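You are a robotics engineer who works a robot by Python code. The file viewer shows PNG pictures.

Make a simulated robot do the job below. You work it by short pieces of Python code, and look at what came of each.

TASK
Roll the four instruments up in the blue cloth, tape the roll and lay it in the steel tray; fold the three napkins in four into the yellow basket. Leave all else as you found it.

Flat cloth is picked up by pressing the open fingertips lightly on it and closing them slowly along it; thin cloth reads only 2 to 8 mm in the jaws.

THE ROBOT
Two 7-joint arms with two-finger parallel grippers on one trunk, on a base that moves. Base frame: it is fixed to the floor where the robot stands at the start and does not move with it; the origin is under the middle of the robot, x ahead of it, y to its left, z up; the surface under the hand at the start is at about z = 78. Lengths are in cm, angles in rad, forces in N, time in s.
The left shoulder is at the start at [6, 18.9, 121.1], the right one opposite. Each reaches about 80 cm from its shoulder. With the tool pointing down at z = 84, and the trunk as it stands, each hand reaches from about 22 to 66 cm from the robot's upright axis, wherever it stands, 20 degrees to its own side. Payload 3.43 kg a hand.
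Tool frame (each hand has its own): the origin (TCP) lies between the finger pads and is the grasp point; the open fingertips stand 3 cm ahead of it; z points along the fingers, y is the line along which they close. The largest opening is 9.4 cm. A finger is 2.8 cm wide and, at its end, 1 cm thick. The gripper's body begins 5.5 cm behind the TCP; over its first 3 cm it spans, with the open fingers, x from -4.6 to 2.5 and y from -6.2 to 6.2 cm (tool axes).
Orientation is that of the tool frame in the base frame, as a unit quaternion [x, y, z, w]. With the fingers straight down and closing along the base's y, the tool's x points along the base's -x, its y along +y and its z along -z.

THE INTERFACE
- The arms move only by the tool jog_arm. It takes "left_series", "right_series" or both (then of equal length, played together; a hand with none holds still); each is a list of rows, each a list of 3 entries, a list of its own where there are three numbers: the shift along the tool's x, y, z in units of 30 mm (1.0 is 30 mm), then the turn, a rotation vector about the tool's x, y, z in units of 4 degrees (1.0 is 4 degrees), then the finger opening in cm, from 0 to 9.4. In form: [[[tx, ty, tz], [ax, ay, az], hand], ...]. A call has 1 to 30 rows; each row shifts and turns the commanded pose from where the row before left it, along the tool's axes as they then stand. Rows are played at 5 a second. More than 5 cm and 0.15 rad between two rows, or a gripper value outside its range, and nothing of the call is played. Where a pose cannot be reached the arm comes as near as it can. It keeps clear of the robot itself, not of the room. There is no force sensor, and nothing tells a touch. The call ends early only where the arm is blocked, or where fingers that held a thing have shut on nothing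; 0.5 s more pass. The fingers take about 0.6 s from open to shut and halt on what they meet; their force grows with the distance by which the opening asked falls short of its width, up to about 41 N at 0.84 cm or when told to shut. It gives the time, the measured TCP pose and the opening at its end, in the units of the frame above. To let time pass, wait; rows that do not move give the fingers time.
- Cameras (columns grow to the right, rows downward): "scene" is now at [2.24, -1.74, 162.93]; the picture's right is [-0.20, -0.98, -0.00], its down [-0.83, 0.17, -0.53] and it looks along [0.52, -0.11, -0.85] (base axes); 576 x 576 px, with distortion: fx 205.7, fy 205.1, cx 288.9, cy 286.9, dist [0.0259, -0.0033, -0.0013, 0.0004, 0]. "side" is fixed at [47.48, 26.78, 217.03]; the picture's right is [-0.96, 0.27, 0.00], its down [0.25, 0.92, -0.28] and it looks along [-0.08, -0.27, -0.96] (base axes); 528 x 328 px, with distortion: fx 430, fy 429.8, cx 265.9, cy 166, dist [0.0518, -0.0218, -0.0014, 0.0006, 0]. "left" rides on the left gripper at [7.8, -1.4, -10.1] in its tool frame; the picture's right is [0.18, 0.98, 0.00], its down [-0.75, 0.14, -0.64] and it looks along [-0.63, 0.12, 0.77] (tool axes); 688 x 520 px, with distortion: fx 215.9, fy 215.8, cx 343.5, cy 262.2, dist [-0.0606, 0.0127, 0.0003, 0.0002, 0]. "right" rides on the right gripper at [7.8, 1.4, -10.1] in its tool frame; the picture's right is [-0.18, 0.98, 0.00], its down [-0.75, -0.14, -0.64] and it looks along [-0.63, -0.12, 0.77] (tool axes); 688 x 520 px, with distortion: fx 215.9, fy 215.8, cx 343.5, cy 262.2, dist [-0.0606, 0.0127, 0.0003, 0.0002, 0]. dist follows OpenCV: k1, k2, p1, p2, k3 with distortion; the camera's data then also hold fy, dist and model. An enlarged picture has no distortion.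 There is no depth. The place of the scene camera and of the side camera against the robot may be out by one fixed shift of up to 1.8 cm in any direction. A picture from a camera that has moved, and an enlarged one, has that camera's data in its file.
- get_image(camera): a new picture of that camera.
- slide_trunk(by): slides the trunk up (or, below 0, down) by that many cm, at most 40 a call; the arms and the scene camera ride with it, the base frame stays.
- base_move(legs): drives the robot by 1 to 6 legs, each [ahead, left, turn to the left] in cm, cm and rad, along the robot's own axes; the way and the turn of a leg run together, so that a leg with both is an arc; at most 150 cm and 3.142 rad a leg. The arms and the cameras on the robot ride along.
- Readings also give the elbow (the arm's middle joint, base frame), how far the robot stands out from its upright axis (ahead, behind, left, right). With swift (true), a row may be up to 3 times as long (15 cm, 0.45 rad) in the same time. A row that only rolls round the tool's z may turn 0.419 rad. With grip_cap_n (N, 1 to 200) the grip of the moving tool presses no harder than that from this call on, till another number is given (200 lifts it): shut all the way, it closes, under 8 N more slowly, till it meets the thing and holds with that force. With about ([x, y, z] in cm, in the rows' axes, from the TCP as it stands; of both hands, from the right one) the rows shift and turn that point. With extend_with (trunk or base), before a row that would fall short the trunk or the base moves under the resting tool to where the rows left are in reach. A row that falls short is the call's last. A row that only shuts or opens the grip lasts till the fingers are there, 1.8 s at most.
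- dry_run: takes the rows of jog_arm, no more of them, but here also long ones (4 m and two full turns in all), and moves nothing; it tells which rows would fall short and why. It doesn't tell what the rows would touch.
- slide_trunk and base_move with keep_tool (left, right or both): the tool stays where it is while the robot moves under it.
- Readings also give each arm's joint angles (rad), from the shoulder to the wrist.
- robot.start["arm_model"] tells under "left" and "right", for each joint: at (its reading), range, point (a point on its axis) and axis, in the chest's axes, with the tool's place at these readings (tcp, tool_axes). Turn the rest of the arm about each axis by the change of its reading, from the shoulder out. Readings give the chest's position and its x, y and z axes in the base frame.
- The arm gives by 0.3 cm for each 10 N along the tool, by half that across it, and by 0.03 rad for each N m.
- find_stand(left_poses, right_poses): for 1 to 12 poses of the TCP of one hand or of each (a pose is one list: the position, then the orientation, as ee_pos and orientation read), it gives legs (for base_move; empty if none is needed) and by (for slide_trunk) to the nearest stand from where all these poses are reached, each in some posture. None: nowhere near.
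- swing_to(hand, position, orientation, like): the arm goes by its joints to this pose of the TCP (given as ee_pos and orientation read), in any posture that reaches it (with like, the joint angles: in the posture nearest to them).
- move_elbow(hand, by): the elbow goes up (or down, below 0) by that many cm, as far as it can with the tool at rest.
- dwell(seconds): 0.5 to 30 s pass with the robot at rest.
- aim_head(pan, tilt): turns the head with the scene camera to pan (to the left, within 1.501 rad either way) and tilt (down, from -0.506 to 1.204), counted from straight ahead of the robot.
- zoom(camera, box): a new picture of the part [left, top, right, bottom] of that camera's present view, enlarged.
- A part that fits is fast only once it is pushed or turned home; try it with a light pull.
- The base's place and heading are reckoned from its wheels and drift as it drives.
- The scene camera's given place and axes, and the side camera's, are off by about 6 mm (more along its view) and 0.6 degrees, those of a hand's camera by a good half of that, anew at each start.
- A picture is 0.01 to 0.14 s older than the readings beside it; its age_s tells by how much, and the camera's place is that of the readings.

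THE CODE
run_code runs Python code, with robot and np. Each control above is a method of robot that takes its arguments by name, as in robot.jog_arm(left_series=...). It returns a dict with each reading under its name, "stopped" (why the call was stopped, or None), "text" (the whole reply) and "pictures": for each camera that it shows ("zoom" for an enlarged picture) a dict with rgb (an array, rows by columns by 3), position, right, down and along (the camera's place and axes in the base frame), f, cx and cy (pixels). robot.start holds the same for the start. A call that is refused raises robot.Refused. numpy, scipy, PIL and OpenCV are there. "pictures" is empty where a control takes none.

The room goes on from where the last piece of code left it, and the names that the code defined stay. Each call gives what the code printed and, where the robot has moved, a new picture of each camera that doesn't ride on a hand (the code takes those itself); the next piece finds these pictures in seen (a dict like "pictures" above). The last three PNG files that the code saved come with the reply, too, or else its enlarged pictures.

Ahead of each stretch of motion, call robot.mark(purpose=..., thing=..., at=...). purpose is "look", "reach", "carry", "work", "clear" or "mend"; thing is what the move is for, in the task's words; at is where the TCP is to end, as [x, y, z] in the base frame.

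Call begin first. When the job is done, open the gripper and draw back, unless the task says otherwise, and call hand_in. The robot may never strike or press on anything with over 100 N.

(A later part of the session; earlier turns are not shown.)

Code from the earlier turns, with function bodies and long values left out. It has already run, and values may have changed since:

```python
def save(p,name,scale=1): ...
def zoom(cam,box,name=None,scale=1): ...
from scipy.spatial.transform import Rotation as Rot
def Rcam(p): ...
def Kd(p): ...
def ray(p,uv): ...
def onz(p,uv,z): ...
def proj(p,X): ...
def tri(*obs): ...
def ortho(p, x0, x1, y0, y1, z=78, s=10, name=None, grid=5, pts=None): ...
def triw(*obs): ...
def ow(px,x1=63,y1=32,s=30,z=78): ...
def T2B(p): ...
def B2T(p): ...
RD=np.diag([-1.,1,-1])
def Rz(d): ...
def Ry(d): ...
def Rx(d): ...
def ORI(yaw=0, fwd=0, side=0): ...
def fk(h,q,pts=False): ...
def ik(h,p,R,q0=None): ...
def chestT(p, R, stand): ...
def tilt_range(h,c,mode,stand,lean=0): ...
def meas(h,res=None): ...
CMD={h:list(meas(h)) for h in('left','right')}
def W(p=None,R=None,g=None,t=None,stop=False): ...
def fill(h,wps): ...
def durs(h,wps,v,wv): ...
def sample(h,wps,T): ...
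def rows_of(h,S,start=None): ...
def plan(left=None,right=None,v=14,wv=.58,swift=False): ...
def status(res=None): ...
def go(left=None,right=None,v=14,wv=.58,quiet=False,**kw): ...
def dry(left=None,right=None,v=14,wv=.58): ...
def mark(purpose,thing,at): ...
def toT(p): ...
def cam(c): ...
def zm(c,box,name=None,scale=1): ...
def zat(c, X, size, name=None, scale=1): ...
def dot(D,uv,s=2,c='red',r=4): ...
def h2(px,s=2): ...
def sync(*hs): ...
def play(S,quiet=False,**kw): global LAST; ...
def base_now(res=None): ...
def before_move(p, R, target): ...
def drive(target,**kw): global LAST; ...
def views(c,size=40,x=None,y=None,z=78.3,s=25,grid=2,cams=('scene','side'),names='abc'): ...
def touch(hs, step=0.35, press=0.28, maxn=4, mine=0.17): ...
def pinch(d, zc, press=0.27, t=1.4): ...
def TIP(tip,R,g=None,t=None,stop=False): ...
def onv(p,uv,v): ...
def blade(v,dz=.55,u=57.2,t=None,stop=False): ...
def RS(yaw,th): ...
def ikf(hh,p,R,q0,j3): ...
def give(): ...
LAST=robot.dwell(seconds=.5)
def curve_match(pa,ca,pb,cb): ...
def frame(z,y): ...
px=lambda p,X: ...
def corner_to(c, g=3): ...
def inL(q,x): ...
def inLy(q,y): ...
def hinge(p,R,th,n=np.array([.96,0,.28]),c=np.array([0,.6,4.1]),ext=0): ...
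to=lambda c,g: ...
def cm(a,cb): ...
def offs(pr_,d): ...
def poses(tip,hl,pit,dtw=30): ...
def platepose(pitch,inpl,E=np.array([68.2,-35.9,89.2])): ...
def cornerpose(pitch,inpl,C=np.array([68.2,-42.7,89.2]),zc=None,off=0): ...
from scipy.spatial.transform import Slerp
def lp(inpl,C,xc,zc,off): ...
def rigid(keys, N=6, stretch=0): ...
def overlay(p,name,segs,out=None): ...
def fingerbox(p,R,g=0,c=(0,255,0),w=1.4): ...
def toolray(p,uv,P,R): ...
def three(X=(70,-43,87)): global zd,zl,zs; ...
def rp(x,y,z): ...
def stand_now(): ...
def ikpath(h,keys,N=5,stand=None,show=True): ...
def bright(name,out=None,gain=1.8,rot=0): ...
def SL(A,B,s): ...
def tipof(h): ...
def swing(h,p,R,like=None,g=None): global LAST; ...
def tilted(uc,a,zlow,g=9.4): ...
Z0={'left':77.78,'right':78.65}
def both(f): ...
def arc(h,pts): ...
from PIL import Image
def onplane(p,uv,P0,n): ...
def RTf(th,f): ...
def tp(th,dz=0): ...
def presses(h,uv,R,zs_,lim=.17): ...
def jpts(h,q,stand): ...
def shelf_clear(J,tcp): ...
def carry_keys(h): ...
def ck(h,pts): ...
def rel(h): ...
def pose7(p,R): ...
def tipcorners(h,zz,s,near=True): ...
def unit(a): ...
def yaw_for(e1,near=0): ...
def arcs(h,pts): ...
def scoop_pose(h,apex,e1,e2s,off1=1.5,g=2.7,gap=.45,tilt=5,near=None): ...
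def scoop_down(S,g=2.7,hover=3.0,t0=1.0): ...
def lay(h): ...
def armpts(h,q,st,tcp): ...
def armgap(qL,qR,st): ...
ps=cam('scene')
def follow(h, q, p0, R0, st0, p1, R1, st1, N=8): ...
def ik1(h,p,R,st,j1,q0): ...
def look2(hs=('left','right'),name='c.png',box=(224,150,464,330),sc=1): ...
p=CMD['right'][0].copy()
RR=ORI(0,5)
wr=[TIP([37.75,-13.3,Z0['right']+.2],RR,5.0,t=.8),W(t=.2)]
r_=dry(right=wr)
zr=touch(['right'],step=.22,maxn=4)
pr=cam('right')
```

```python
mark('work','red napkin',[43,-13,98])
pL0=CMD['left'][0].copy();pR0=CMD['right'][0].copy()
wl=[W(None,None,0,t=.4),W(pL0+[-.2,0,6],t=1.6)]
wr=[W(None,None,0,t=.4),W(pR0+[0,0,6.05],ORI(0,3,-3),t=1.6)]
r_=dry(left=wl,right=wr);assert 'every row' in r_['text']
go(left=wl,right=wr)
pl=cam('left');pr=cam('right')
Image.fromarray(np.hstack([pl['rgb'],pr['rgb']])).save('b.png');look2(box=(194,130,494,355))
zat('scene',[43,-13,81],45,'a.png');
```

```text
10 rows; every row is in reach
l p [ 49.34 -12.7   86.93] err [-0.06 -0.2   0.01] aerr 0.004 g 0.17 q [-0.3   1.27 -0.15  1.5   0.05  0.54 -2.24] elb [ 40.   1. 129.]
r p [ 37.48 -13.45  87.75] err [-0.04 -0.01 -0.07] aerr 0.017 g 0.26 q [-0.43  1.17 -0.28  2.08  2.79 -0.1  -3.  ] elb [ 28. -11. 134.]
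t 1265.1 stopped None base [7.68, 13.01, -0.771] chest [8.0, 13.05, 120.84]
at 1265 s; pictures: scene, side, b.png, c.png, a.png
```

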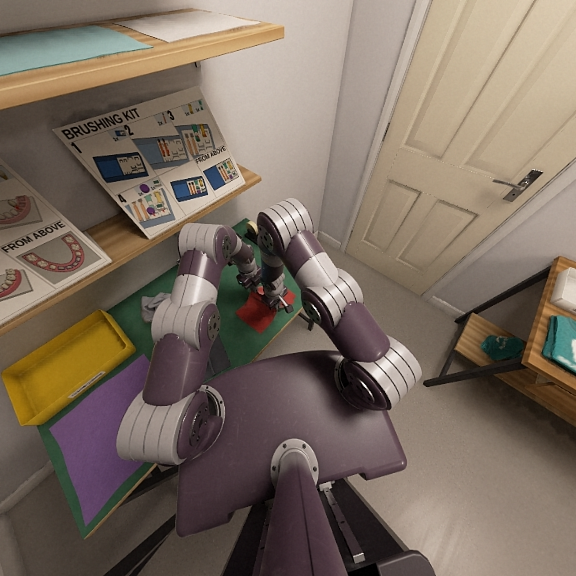

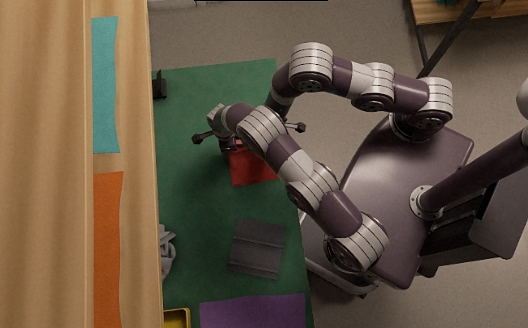

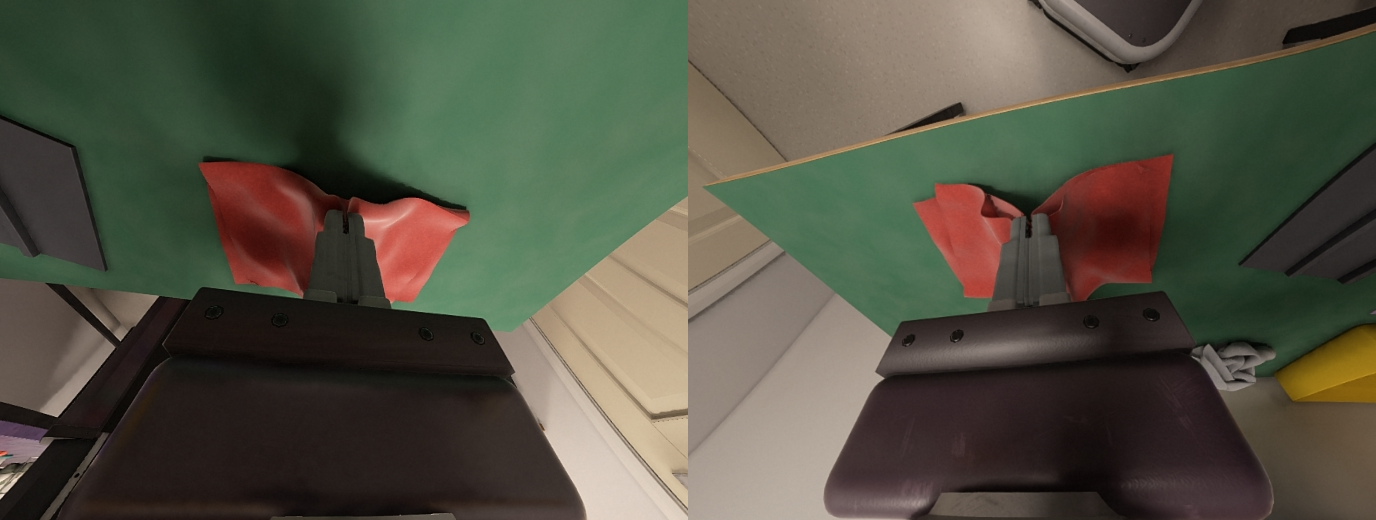

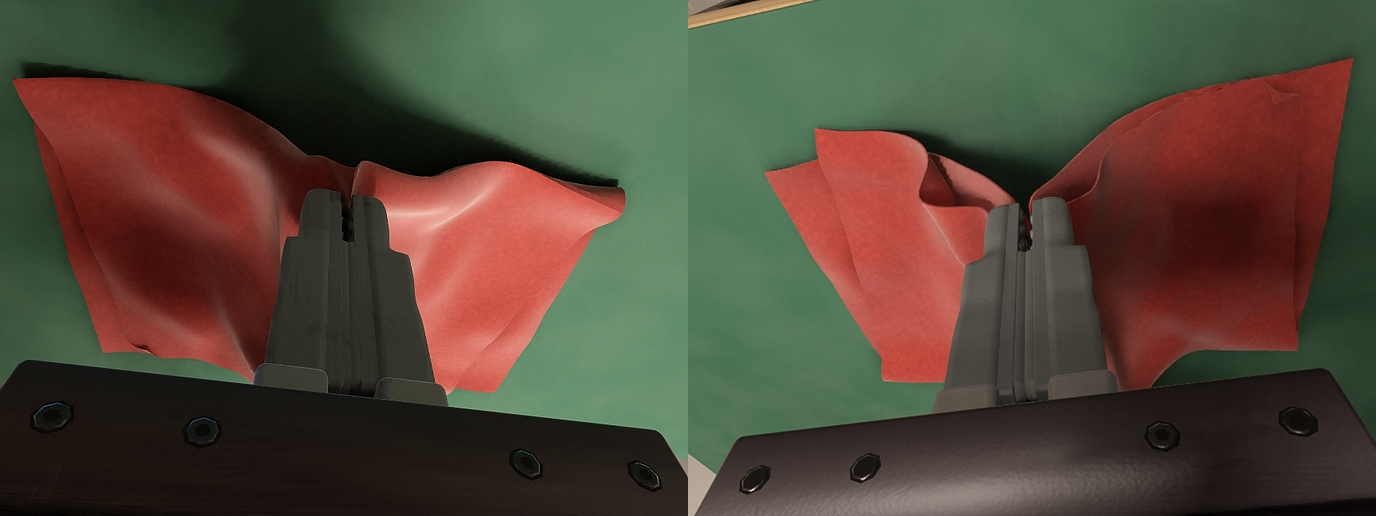

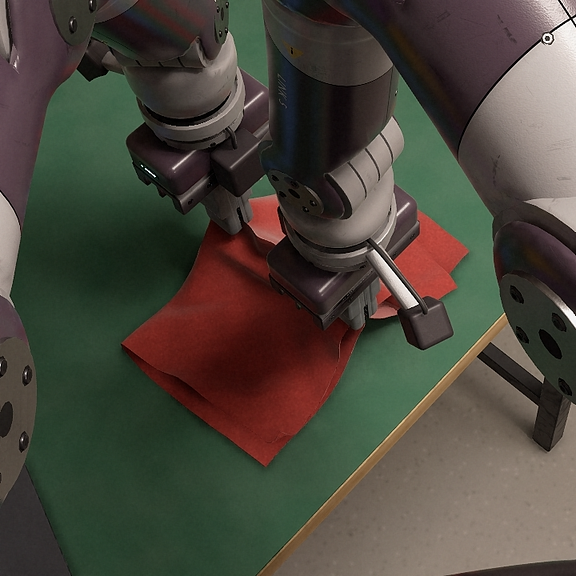

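```python
def LEAN(yaw,az,a):
    # yaw about z, then fingers lean by a towards the azimuth az (deg, table frame)
    return Rz(az)@Ry(-a)@Rz(-az)@Rz(yaw)@RD
def az_of(h,tip,st):
    S=jpts(h,np.array(LAST[h+'_joint angles']),st)[0];return np.degrees(np.arctan2(tip[1]-S[1],tip[0]-S[0]))
def sim(wl,wr,st=None,N=4,q0=None,c0=None):
    st=st or stand_now();q={h:np.array(LAST[h+'_joint angles']) if q0 is None else q0[h] for h in CMD};c={h:(CMD[h][0],CMD[h][1]) if c0 is None else c0[h] for h in CMD}
    for a,b in zip(wl,wr):
        w={'left':a,'right':b};E={}
        for s in np.linspace(0,1,N+1)[1:]:
            for h in w:
                p1=c[h][0] if w[h]['p'] is None else np.array(w[h]['p'],float);R1=c[h][1] if w[h]['R'] is None else w[h]['R']
                q[h],E[h]=ik(h,*chestT(c[h][0]+(p1-c[h][0])*s,Slerp([0,1],Rot.from_matrix([c[h][1],R1]))(s).as_matrix(),st),q[h])
        for h in w: c[h]=(c[h][0] if w[h]['p'] is None else np.array(w[h]['p'],float),c[h][1] if w[h]['R'] is None else w[h]['R'])
        print('L',q['left'].round(2),round(E['left'],1),'R',q['right'].round(2),round(E['right'],1),'gap',round(armgap(q['left'],q['right'],st),1),'shelf',[round(shelf_clear(jpts(h,q[h],st),c[h][0]),1) for h in w])
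    return q,c
st=stand_now();tL,tR=tipof('left'),tipof('right');print(tL,tR,az_of('right',tR,st),jpts('right',np.array(LAST['right_joint angles']),st).round(1))
M=(tL+tR)/2
def pair(M,th,z,off,sp=12.1):
    d=np.array([np.cos(np.radians(th)),np.sin(np.radians(th)),0])*sp/2;c=np.r_[M[:2],z];off=np.array(off)/2
    return c+d-off,c-d+off
f36=Rz(-36)
o0=np.array([.7,-.9,.9]);o1=f36@np.array([.6,.2,.8])
wl=[TIP(tL+[0,0,5],ORI(-180,-2),t=1.0),TIP(tL+[0,0,10.5],ORI(-180,-1),t=1.0)]
wr=[TIP(tR+[0,0,5],ORI(0,8,-8),t=1.0),TIP(tR+[0,0,10.5],ORI(0,20,-6),t=1.0)]
for th,z,s,pl_ in((20,98,.37,4),(54,100,1,12)):
    a,b=pair(M,th,z+.4,o0+(o1-o0)*s,12.2)
    wl.append(TIP(a,LEAN(-180+th,az_of('left',a,st),pl_),t=1.0));wr.append(TIP(b,LEAN(th,az_of('right',b,st),26),t=1.0))
print([w['p'].round(1) for w in wl],[w['p'].round(1) for w in wr])
q_,c_=sim(wl,wr)
r_=dry(left=wl,right=wr)
```

```text
[ 49.3        -12.5         83.92182752] [ 37.68040288 -13.59696111  84.82821716] -13.107644432909408 [[ -0.6  -4.7 110.9]
 [ -0.6  -4.7 120.9]
 [ 13.7  -7.6 127.1]
 [ 27.9 -10.6 134.5]
 [ 32.7 -11.6 126.5]
 [ 35.8 -12.2 108.4]
 [ 36.3 -12.6 101.4]]
[array([ 49.4, -12.5,  91.9]), array([ 49.4, -12.5,  97.4]), array([ 48.8, -10.5, 101. ]), array([ 46.4,  -7.5, 102.9])] [array([ 37.3, -13.2,  92.8]), array([ 36.7, -13.3,  98.1]), array([ 36.8, -15.1, 101.5]), array([ 39. , -17.7, 103.5])]
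L [-0.3   1.17 -0.18  1.56  0.05  0.61 -2.25] 0.0 R [-0.47  1.08 -0.41  2.27  1.94 -0.12 -2.12] 0.0 gap 3.5 shelf [np.float64(23.5), np.float64(38.3)]
L [-0.31  1.05 -0.21  1.63  0.02  0.68 -2.22] 0.0 R [-0.42  0.9  -0.41  2.48  0.12 -0.19 -0.35] 0.0 gap 7.0 shelf [np.float64(24.0), np.float64(38.7)]
L [-0.3   0.88 -0.19  1.82 -0.    0.57 -1.86] 0.0 R [-0.36  0.78 -0.39  2.53 -0.01 -0.23 -0.62] 0.0 gap 8.5 shelf [np.float64(25.2), np.float64(37.6)]
L [-0.3   0.69 -0.15  2.1   0.    0.29 -1.27] 0.0 R [-0.32  0.77 -0.41  2.42 -0.01 -0.09 -1.25] 0.0 gap 6.6 shelf [np.float64(27.8), np.float64(35.2)]
20 rows; every row is in reach
at 1265 s; pictures: scene, side
```

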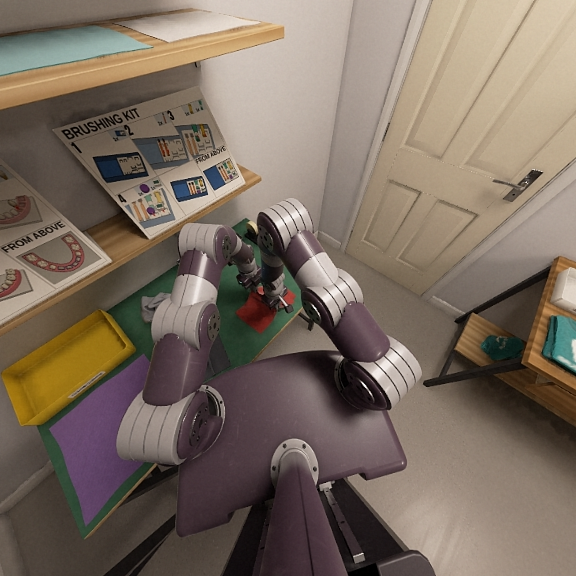

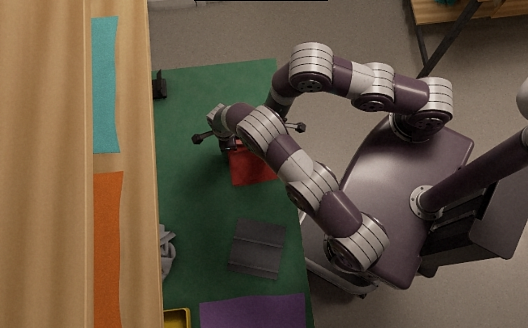

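```python
wl=wl[:2];wr=[wr[0],TIP(tR+[0,0,10.5],LEAN(0,-13.1,20),t=1.2)]
wl[1]['t']=1.2
r_=dry(left=wl,right=wr);assert 'every row' in r_['text']
go(left=wl,right=wr)
pl=cam('left');pr=cam('right')
Image.fromarray(np.hstack([pl['rgb'],pr['rgb']])).save('b.png');look2(box=(194,130,494,355))
zat('scene',[43,-13,88],45,'a.png');
```

```text
11 rows; every row is in reach
l p [ 49.23 -12.69  97.42] err [-0.12 -0.19 -0.  ] aerr 0.003 g 0.17 q [-0.31  1.03 -0.18  1.63  0.03  0.68 -2.22] elb [ 38.   3. 137.]
r p [ 35.96 -13.4   97.71] err [-0.72 -0.04 -0.44] aerr 0.023 g 0.26 q [-0.41  0.94 -0.49  2.55  0.06 -0.24 -0.29] elb [ 22. -10. 143.]
t 1268.0 stopped None base [7.68, 13.01, -0.771] chest [7.98, 13.08, 121.1]
at 1269 s; pictures: scene, side, b.png, c.png, a.png
```

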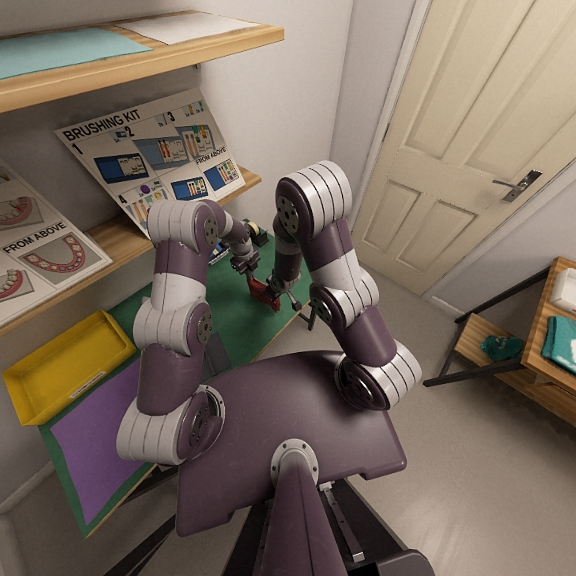

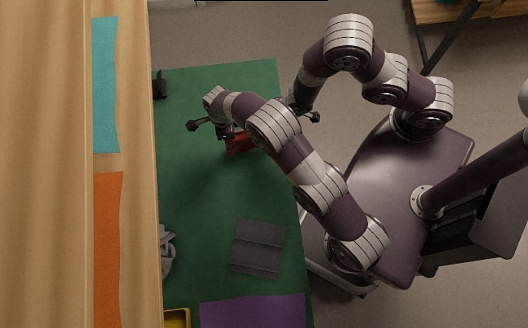

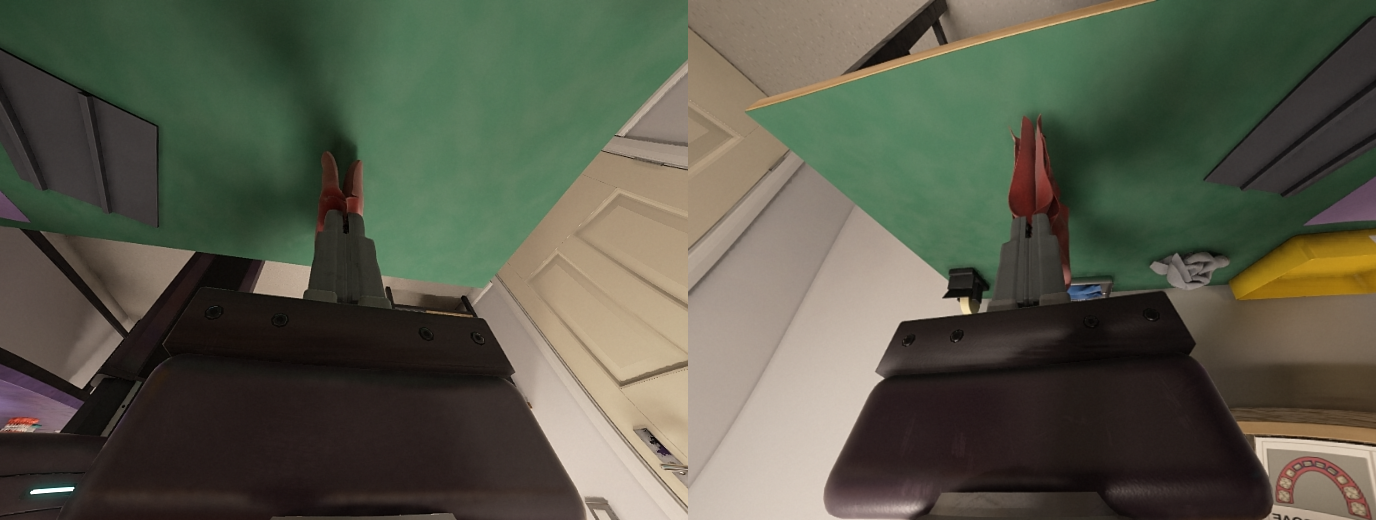

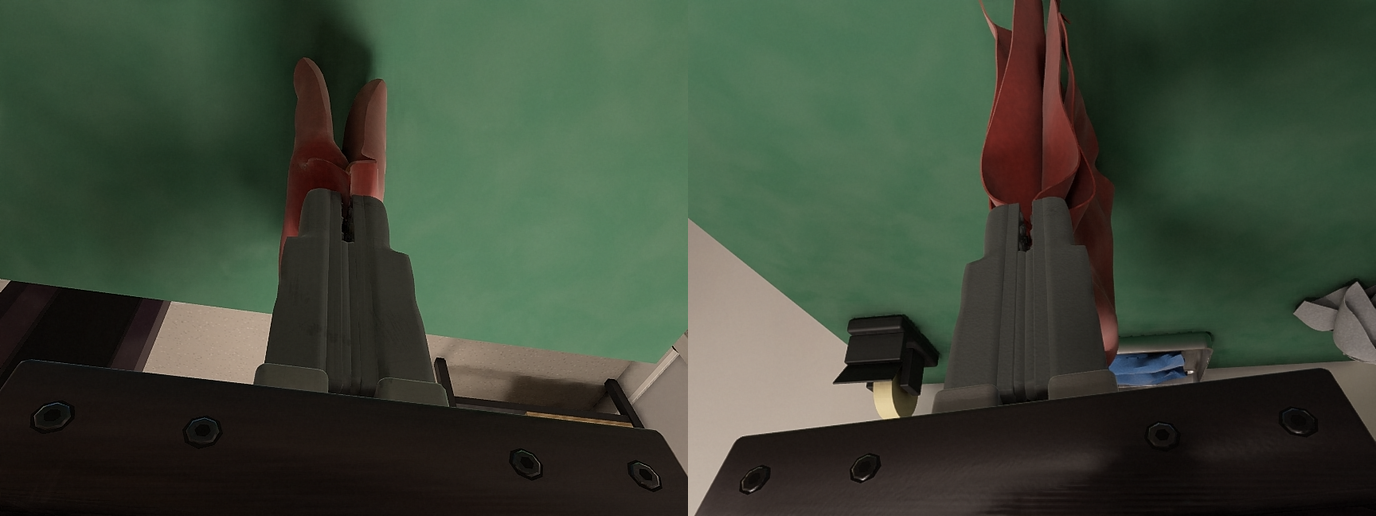

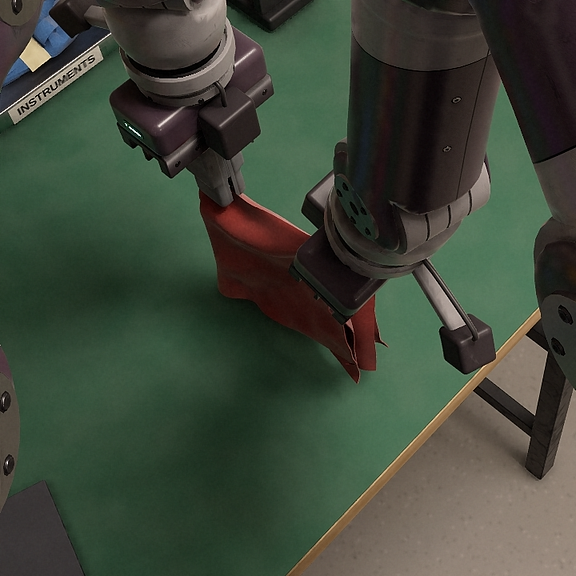

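```python
mark('carry','red napkin',[74,48,83])
st=stand_now();wl=[];wr=[]
for th,z,s,pl_,pr_,Mm in((18,96.5,.33,4,16,[45.5,-14.3]),(54,100,1,14,14,[47.5,-16.5])):
    a,b=pair(np.array(Mm),th,z+.4,o0+(o1-o0)*s,12.1)
    wl.append(TIP(a,LEAN(-180+th,az_of('left',a,st),pl_),t=1.2));wr.append(TIP(b,LEAN(th,az_of('right',b,st),pr_),t=1.2))
q_,c_=sim(wl,wr)
r_=dry(left=wl,right=wr);assert 'every row' in r_['text']
go(left=wl,right=wr)
zat('scene',[47,-16,93],45,'a.png');look2(box=(194,100,494,325))
```

```text
L [-0.28  0.97 -0.19  1.69 -0.    0.6  -1.91] 0.0 R [-0.35  0.89 -0.41  2.29  0.01  0.1  -0.61] 0.0 gap 6.1 shelf [np.float64(23.2), np.float64(35.5)]
L [-0.28  0.79 -0.16  1.91 -0.    0.36 -1.29] 0.0 R [-0.27  0.91 -0.41  2.    0.    0.4  -1.3 ] 0.0 gap 5.1 shelf [np.float64(24.0), np.float64(30.6)]
12 rows; every row is in reach
l p [ 50.29 -11.1  102.87] err [-0.02 -0.17 -0.04] aerr 0.004 g 0.17 q [-0.28  0.76 -0.13  1.91 -0.02  0.35 -1.26] elb [ 36.   7. 143.]
r p [ 43.45 -21.32 103.64] err [-0.11 -0.08 -0.07] aerr 0.014 g 0.26 q [-0.28  0.94 -0.49  2.06 -0.01  0.37 -1.29] elb [ 21. -13. 143.]
t 1272.6 stopped None base [7.68, 13.01, -0.771] chest [7.99, 13.06, 121.1]
at 1273 s; pictures: scene, side, a.png, c.png
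```

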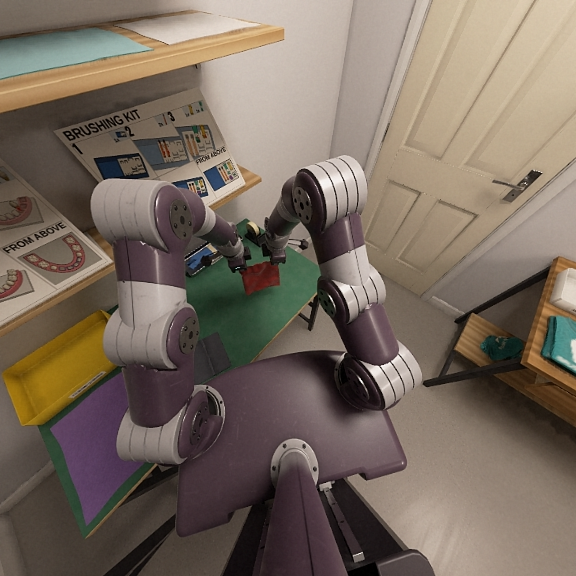

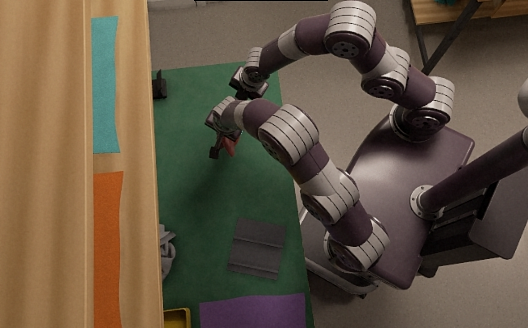

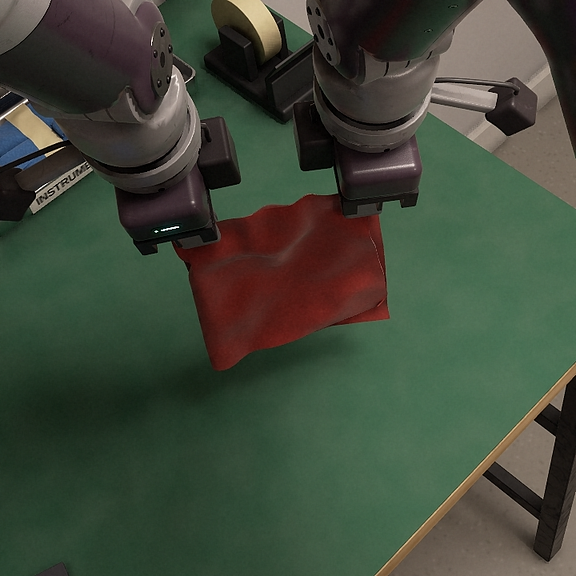

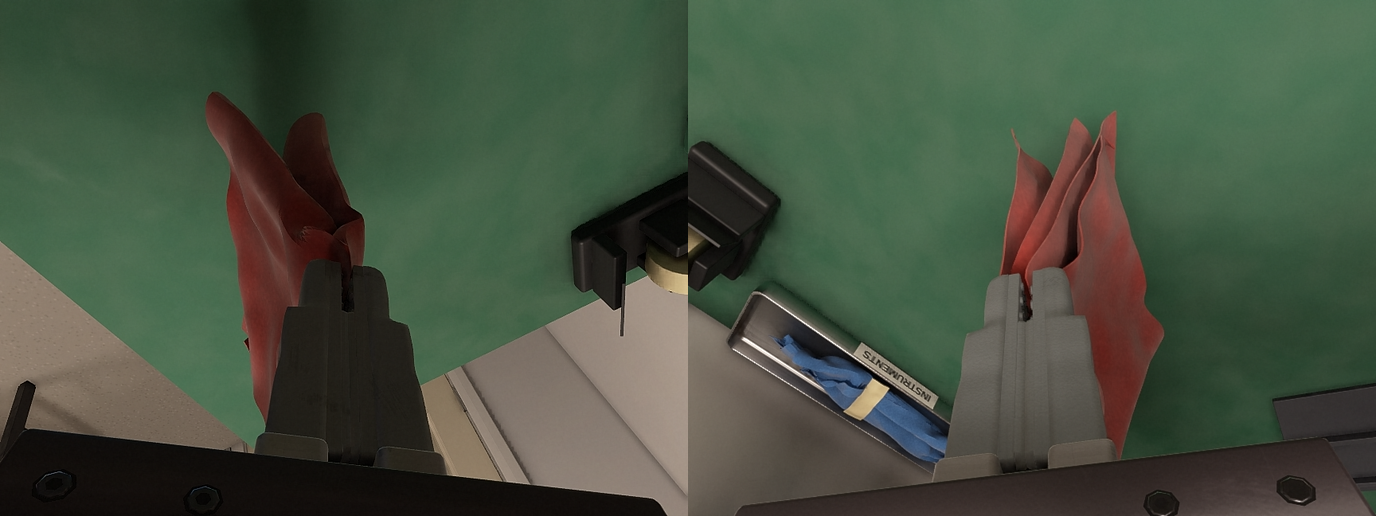

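```python
ortho(ps,-50,110,-60,160,z=0,s=5,name='a.png',grid=10)
pn=cam('scene');ortho(pn,-50,110,-60,160,z=0,s=5,name='b.png',grid=10)
Image.fromarray(cam('left')['rgb']).save('c.png')
```

```text
at 1273 s; pictures: a.png, b.png, c.png
```

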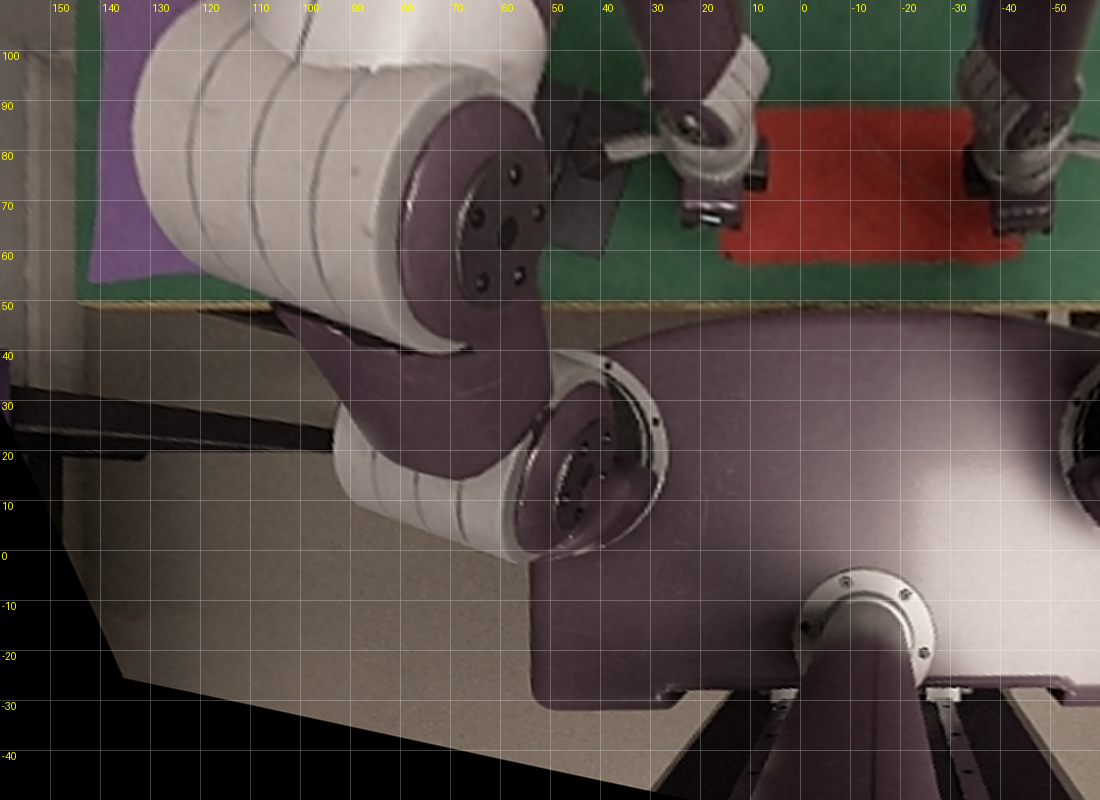

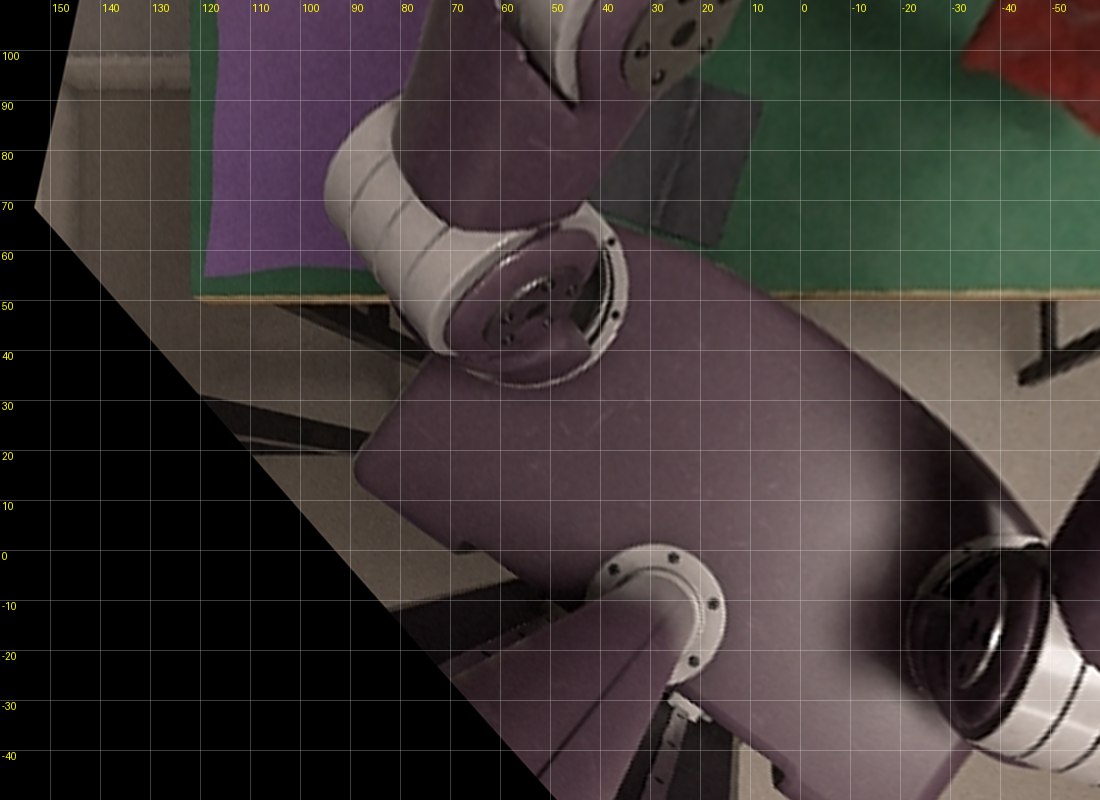

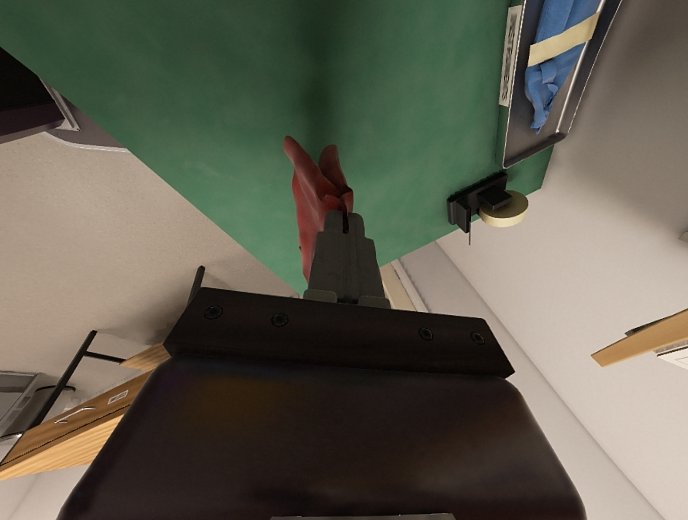

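```python
pr=cam('right');Image.fromarray(pr['rgb']).resize((1376,1040),Image.LANCZOS).save('a.png')
Image.fromarray(pn['rgb'][300:576,0:300]).resize((1200,1104),Image.LANCZOS).save('b.png')
```

```text
at 1273 s; pictures: a.png, b.png
```

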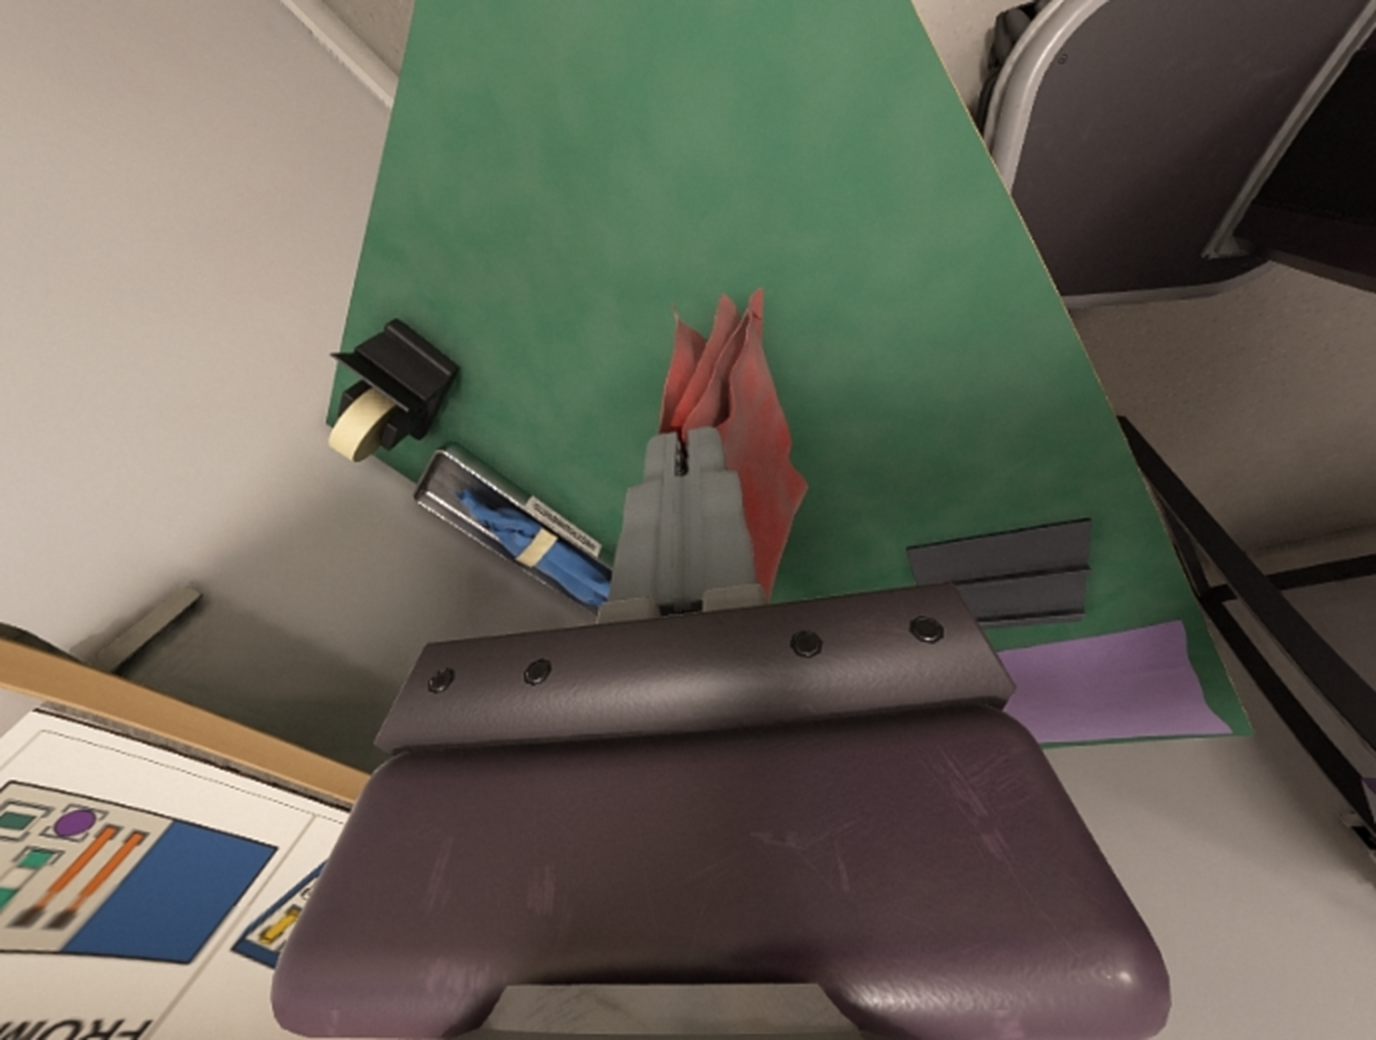

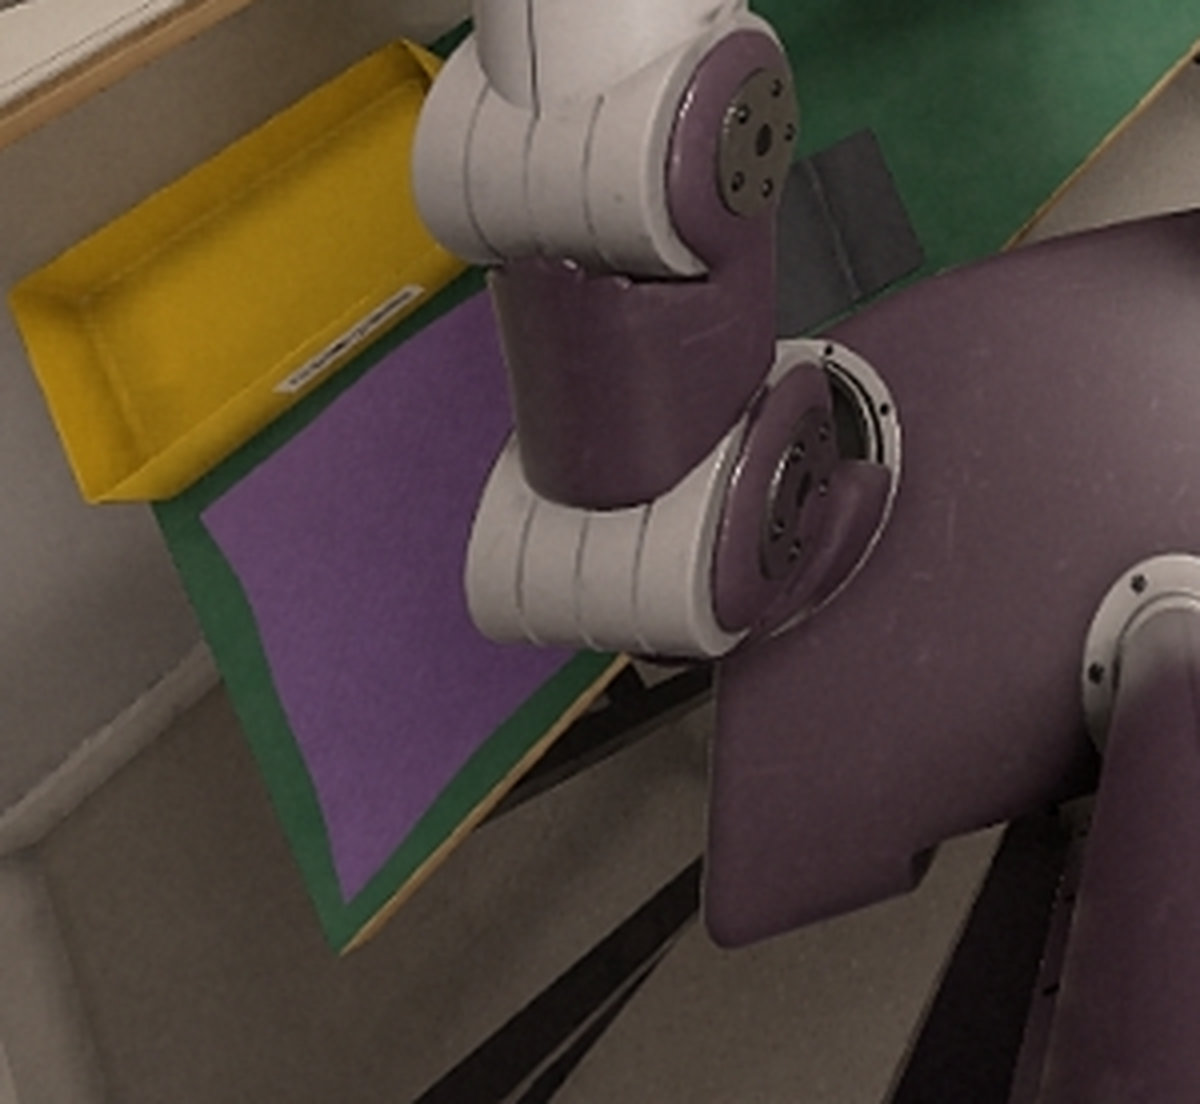

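```python
for q in [(1122/2,420/2),(1205/2,597/2),(1370/2,782/2)]:
    print(q,np.round(onz(pr,q,0),1),np.round(onz(pr,q,15),1),np.round(onz(pr,q,75),1))
ortho(pr,-40,60,-10,160,z=0,s=6,name='a.png',grid=10)
print(onz(ps,(0,430),75),onz(ps,(12,430),75),onz(ps,(5,452),75),onz(ps,(12,430),0))
ortho(cam('side'),-40,60,-60,110,z=0,s=6,name='b.png',grid=10)
```

```text
(561.0, 210.0) [19.1 75.8  0. ] [21.3 62.2 15. ] [30.   8.1 75. ]
(602.5, 298.5) [ 18.1 162.4   0. ] [ 20.4 137.3  15. ] [29.7 37.  75. ]
(685.0, 391.0) [ -3.9 336.8   0. ] [  1.3 288.5  15. ] [22.3 95.1 75. ]
[25.78019186 82.00291217 75.        ] [24.92852577 78.11914051 75.        ] [18.77243121 77.4017264  75.        ] [ 38.46079536 157.72982556   0.        ]
at 1273 s; pictures: a.png, b.png
```

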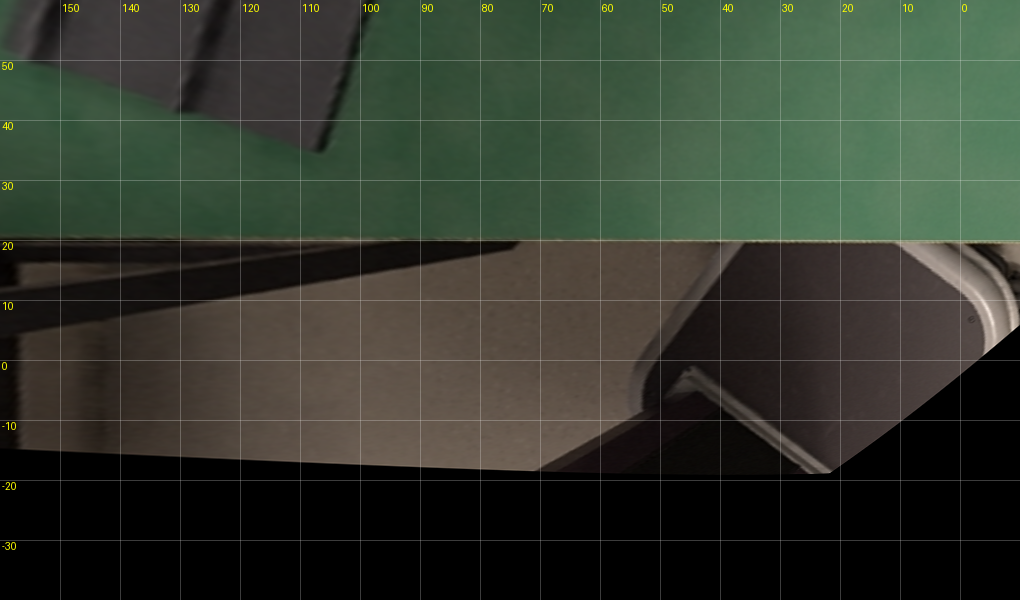

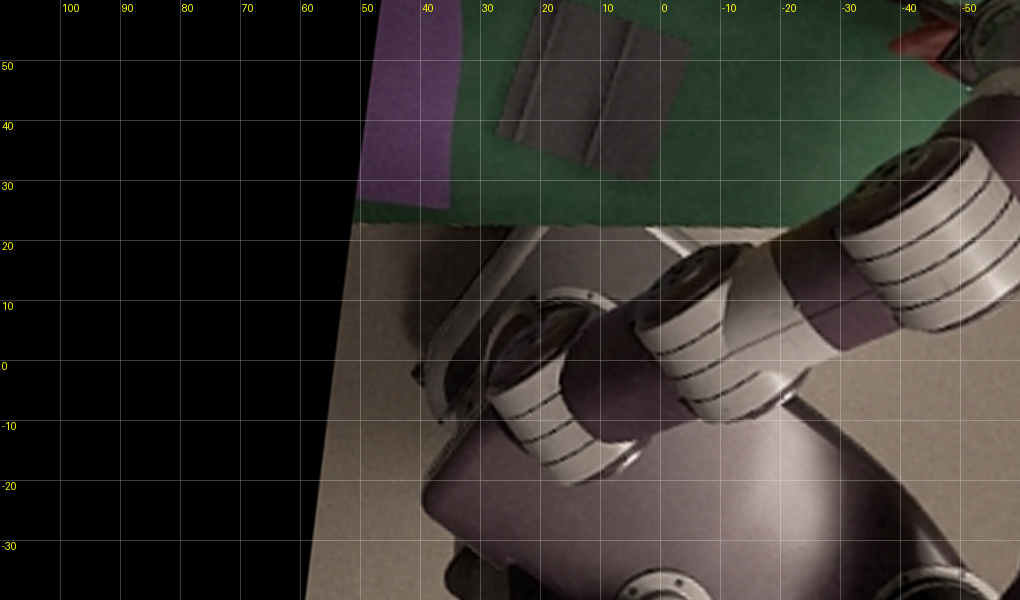

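```python
def pairw(pts,vc,sp=12.0,off=(.6,.2,.8),g=None):
    wl=[];wr=[]
    for u,z,a,t in pts:
        wl.append(TIP([u,vc+sp/2,z],ORI(-90,a),g,t=t));wr.append(TIP([u+off[0],vc-sp/2+off[1],z+off[2]],ORI(90,a),g,t=t))
    return wl,wr
st0=stand_now()
def ride(st0,st1):
    out={}
    for h in CMD:
        p,R=chestT(CMD[h][0],CMD[h][1],st0);C=Rz(st1[2]);out[h]=(C@p+[st1[0],st1[1],st0[3]],C@R)
    return out
pts=[(70,100,42,1),(79,98,56,1),(85,93.5,58,1),(80,86,42,1),(74.5,80.5,24,1)]
for st1 in [(10,31,10,121),(12,31,12,121),(12,31,12,114),(14,31,8,121)]:
    print(st1);c0=ride(st0,st1);print([c0[h][0].round(1) for h in c0])
    sim(*pairw(pts,47),st=st1,c0=c0)
```

```text
(10, 31, 10, 121)
[array([ 58.7,  46. , 102.9]), array([ 61.5,  34. , 103.7])]
L [-0.12  0.87 -0.06  1.84 -0.16 -0.24 -1.46] 0.0 R [-0.48  1.1  -0.41  1.84 -1.58  0.42  0.53] 0.0 gap 2.7 shelf [np.float64(9.0), np.float64(8.1)]
L [-0.12  1.14 -0.08  1.53 -0.1  -0.43 -1.51] 0.0 R [-0.42  1.35 -0.41  1.55 -1.98  0.53  0.83] 0.0 gap 2.7 shelf [np.float64(6.5), np.float64(5.5)]
L [-0.13  1.46 -0.16  1.11 -0.14 -0.28 -1.46] 0.0 R [-0.36  1.61 -0.38  1.08 -1.8   0.46  0.56] 0.0 gap 2.7 shelf [np.float64(7.5), np.float64(6.6)]
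L [-0.13  1.52 -0.19  1.13 -0.56 -0.06 -1.05] 0.0 R [-0.37  1.61 -0.28  1.04 -1.25  0.37  0.08] 0.0 gap 2.7 shelf [np.float64(11.0), np.float64(10.0)]
L [-0.11  1.59 -0.21  1.1  -2.82 -0.24  1.2 ] 1.2 R [-0.36  1.67 -0.25  0.91 -0.45  0.5  -0.67] 0.0 gap 3.7 shelf [np.float64(12.3), np.float64(10.5)]
(12, 31, 12, 121)
[array([ 60.2,  47.6, 102.9]), array([ 63.4,  35.8, 103.7])]
L [-0.15  0.82 -0.01  1.87 -0.14 -0.28 -1.48] 0.0 R [-0.48  1.06 -0.41  1.95 -1.7   0.44  0.69] 0.0 gap 2.7 shelf [np.float64(9.0), np.float64(8.1)]
L [-0.16  1.09 -0.03  1.57 -0.09 -0.47 -1.52] 0.0 R [-0.41  1.3  -0.41  1.69 -2.08  0.58  0.97] 0.0 gap 2.6 shelf [np.float64(6.5), np.float64(5.5)]
L [-0.17  1.39 -0.1   1.18 -0.11 -0.34 -1.49] 0.0 R [-0.35  1.54 -0.4   1.3  -2.    0.51  0.8 ] 0.0 gap 2.7 shelf [np.float64(7.5), np.float64(6.6)]
L [-0.16  1.44 -0.11  1.18 -0.27 -0.11 -1.34] 0.0 R [-0.36  1.55 -0.32  1.26 -1.56  0.37  0.43] 0.0 gap 2.7 shelf [np.float64(11.0), np.float64(10.0)]
L [-0.15  1.55 -0.21  1.19 -2.82 -0.19  1.2 ] 0.8 R [-0.35  1.57 -0.26  1.15 -0.61  0.38 -0.47] 0.0 gap 3.4 shelf [np.float64(12.1), np.float64(10.5)]
(12, 31, 12, 114)
[array([ 60.2,  47.6, 102.9]), array([ 63.4,  35.8, 103.7])]
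L [-0.15  0.72 -0.15  1.95 -0.33 -0.12 -1.29] 0.0 R [-0.48  0.9  -0.41  1.95 -1.35  0.45  0.31] 0.0 gap 2.7 shelf [np.float64(9.0), np.float64(8.1)]
L [-0.16  0.98 -0.14  1.69 -0.12 -0.36 -1.49] 0.0 R [-0.41  1.13 -0.41  1.74 -1.9   0.53  0.76] 0.0 gap 2.7 shelf [np.float64(6.5), np.float64(5.5)]
L [-0.17  1.25 -0.18  1.34 -0.14 -0.28 -1.46] 0.0 R [-0.35  1.36 -0.41  1.41 -1.88  0.49  0.67] 0.0 gap 2.7 shelf [np.float64(7.5), np.float64(6.6)]
L [-0.16  1.29 -0.19  1.36 -0.47 -0.07 -1.14] 0.0 R [-0.35  1.36 -0.32  1.39 -1.42  0.37  0.27] 0.0 gap 2.7 shelf [np.float64(11.0), np.float64(10.0)]
L [-0.14  1.35 -0.21  1.35 -2.82 -0.23  1.2 ] 1.0 R [-0.35  1.38 -0.27  1.31 -0.56  0.41 -0.53] 0.0 gap 3.6 shelf [np.float64(12.2), np.float64(10.5)]
(14, 31, 8, 121)
[array([ 63.2,  44.2, 102.9]), array([ 65.6,  32.2, 103.7])]
L [-0.07  0.54  0.43  1.76 -0.14 -0.32 -1.49] 0.0 R [-0.57  1.05 -0.41  1.96 -1.69  0.45  0.7 ] 0.0 gap 2.7 shelf [np.float64(9.0), np.float64(8.1)]
L [-0.08  0.81  0.42  1.47 -0.09 -0.53 -1.52] 0.0 R [-0.5   1.29 -0.41  1.7  -2.06  0.59  0.97] 0.0 gap 2.6 shelf [np.float64(6.5), np.float64(5.5)]
L [-0.09  1.12  0.31  1.15 -0.1  -0.44 -1.51] 0.0 R [-0.43  1.53 -0.41  1.33 -2.    0.53  0.82] 0.0 gap 2.7 shelf [np.float64(7.5), np.float64(6.6)]
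L [-0.09  1.18  0.29  1.15 -0.16 -0.22 -1.45] 0.0 R [-0.44  1.54 -0.33  1.29 -1.58  0.38  0.47] 0.0 gap 2.7 shelf [np.float64(11.0), np.float64(10.0)]
L [-0.09  1.48 -0.21  1.39 -2.82 -0.08  1.2 ] 0.1 R [-0.44  1.57 -0.26  1.17 -0.65  0.37 -0.42] 0.0 gap 2.7 shelf [np.float64(11.5), np.float64(10.5)]
at 1273 s; pictures: none, as the robot has not moved
```

```python
drive((11.5,35.5,np.radians(2)))
for h in CMD: CMD[h][2]=0
ps=cam('scene');pl=cam('left');pr=cam('right')
ortho(ps,55,100,20,80,z=79,s=18,name='a.png')
Image.fromarray(np.hstack([pl['rgb'],pr['rgb']])).save('b.png')
ortho(pr,55,100,20,80,z=79.3,s=18,name='c.png')
```

```text
base now [1.1987e+01 3.5918e+01 3.0000e-03] None
l p [ 62.72  42.09 102.91] err [0. 0. 0.] aerr 0.000 g 0.17 q [-0.28  0.76 -0.13  1.91 -0.02  0.35 -1.26] elb [ 40.  49. 143.]
r p [ 63.32  29.9  103.72] err [0. 0. 0.] aerr 0.000 g 0.23 q [-0.28  0.93 -0.49  2.06 -0.01  0.38 -1.29] elb [ 40.  23. 143.]
t 1275.7 stopped None base [16.81, 33.93, -0.135] chest [17.09, 33.82, 121.12]
at 1276 s; pictures: scene, side, a.png, b.png, c.png
```

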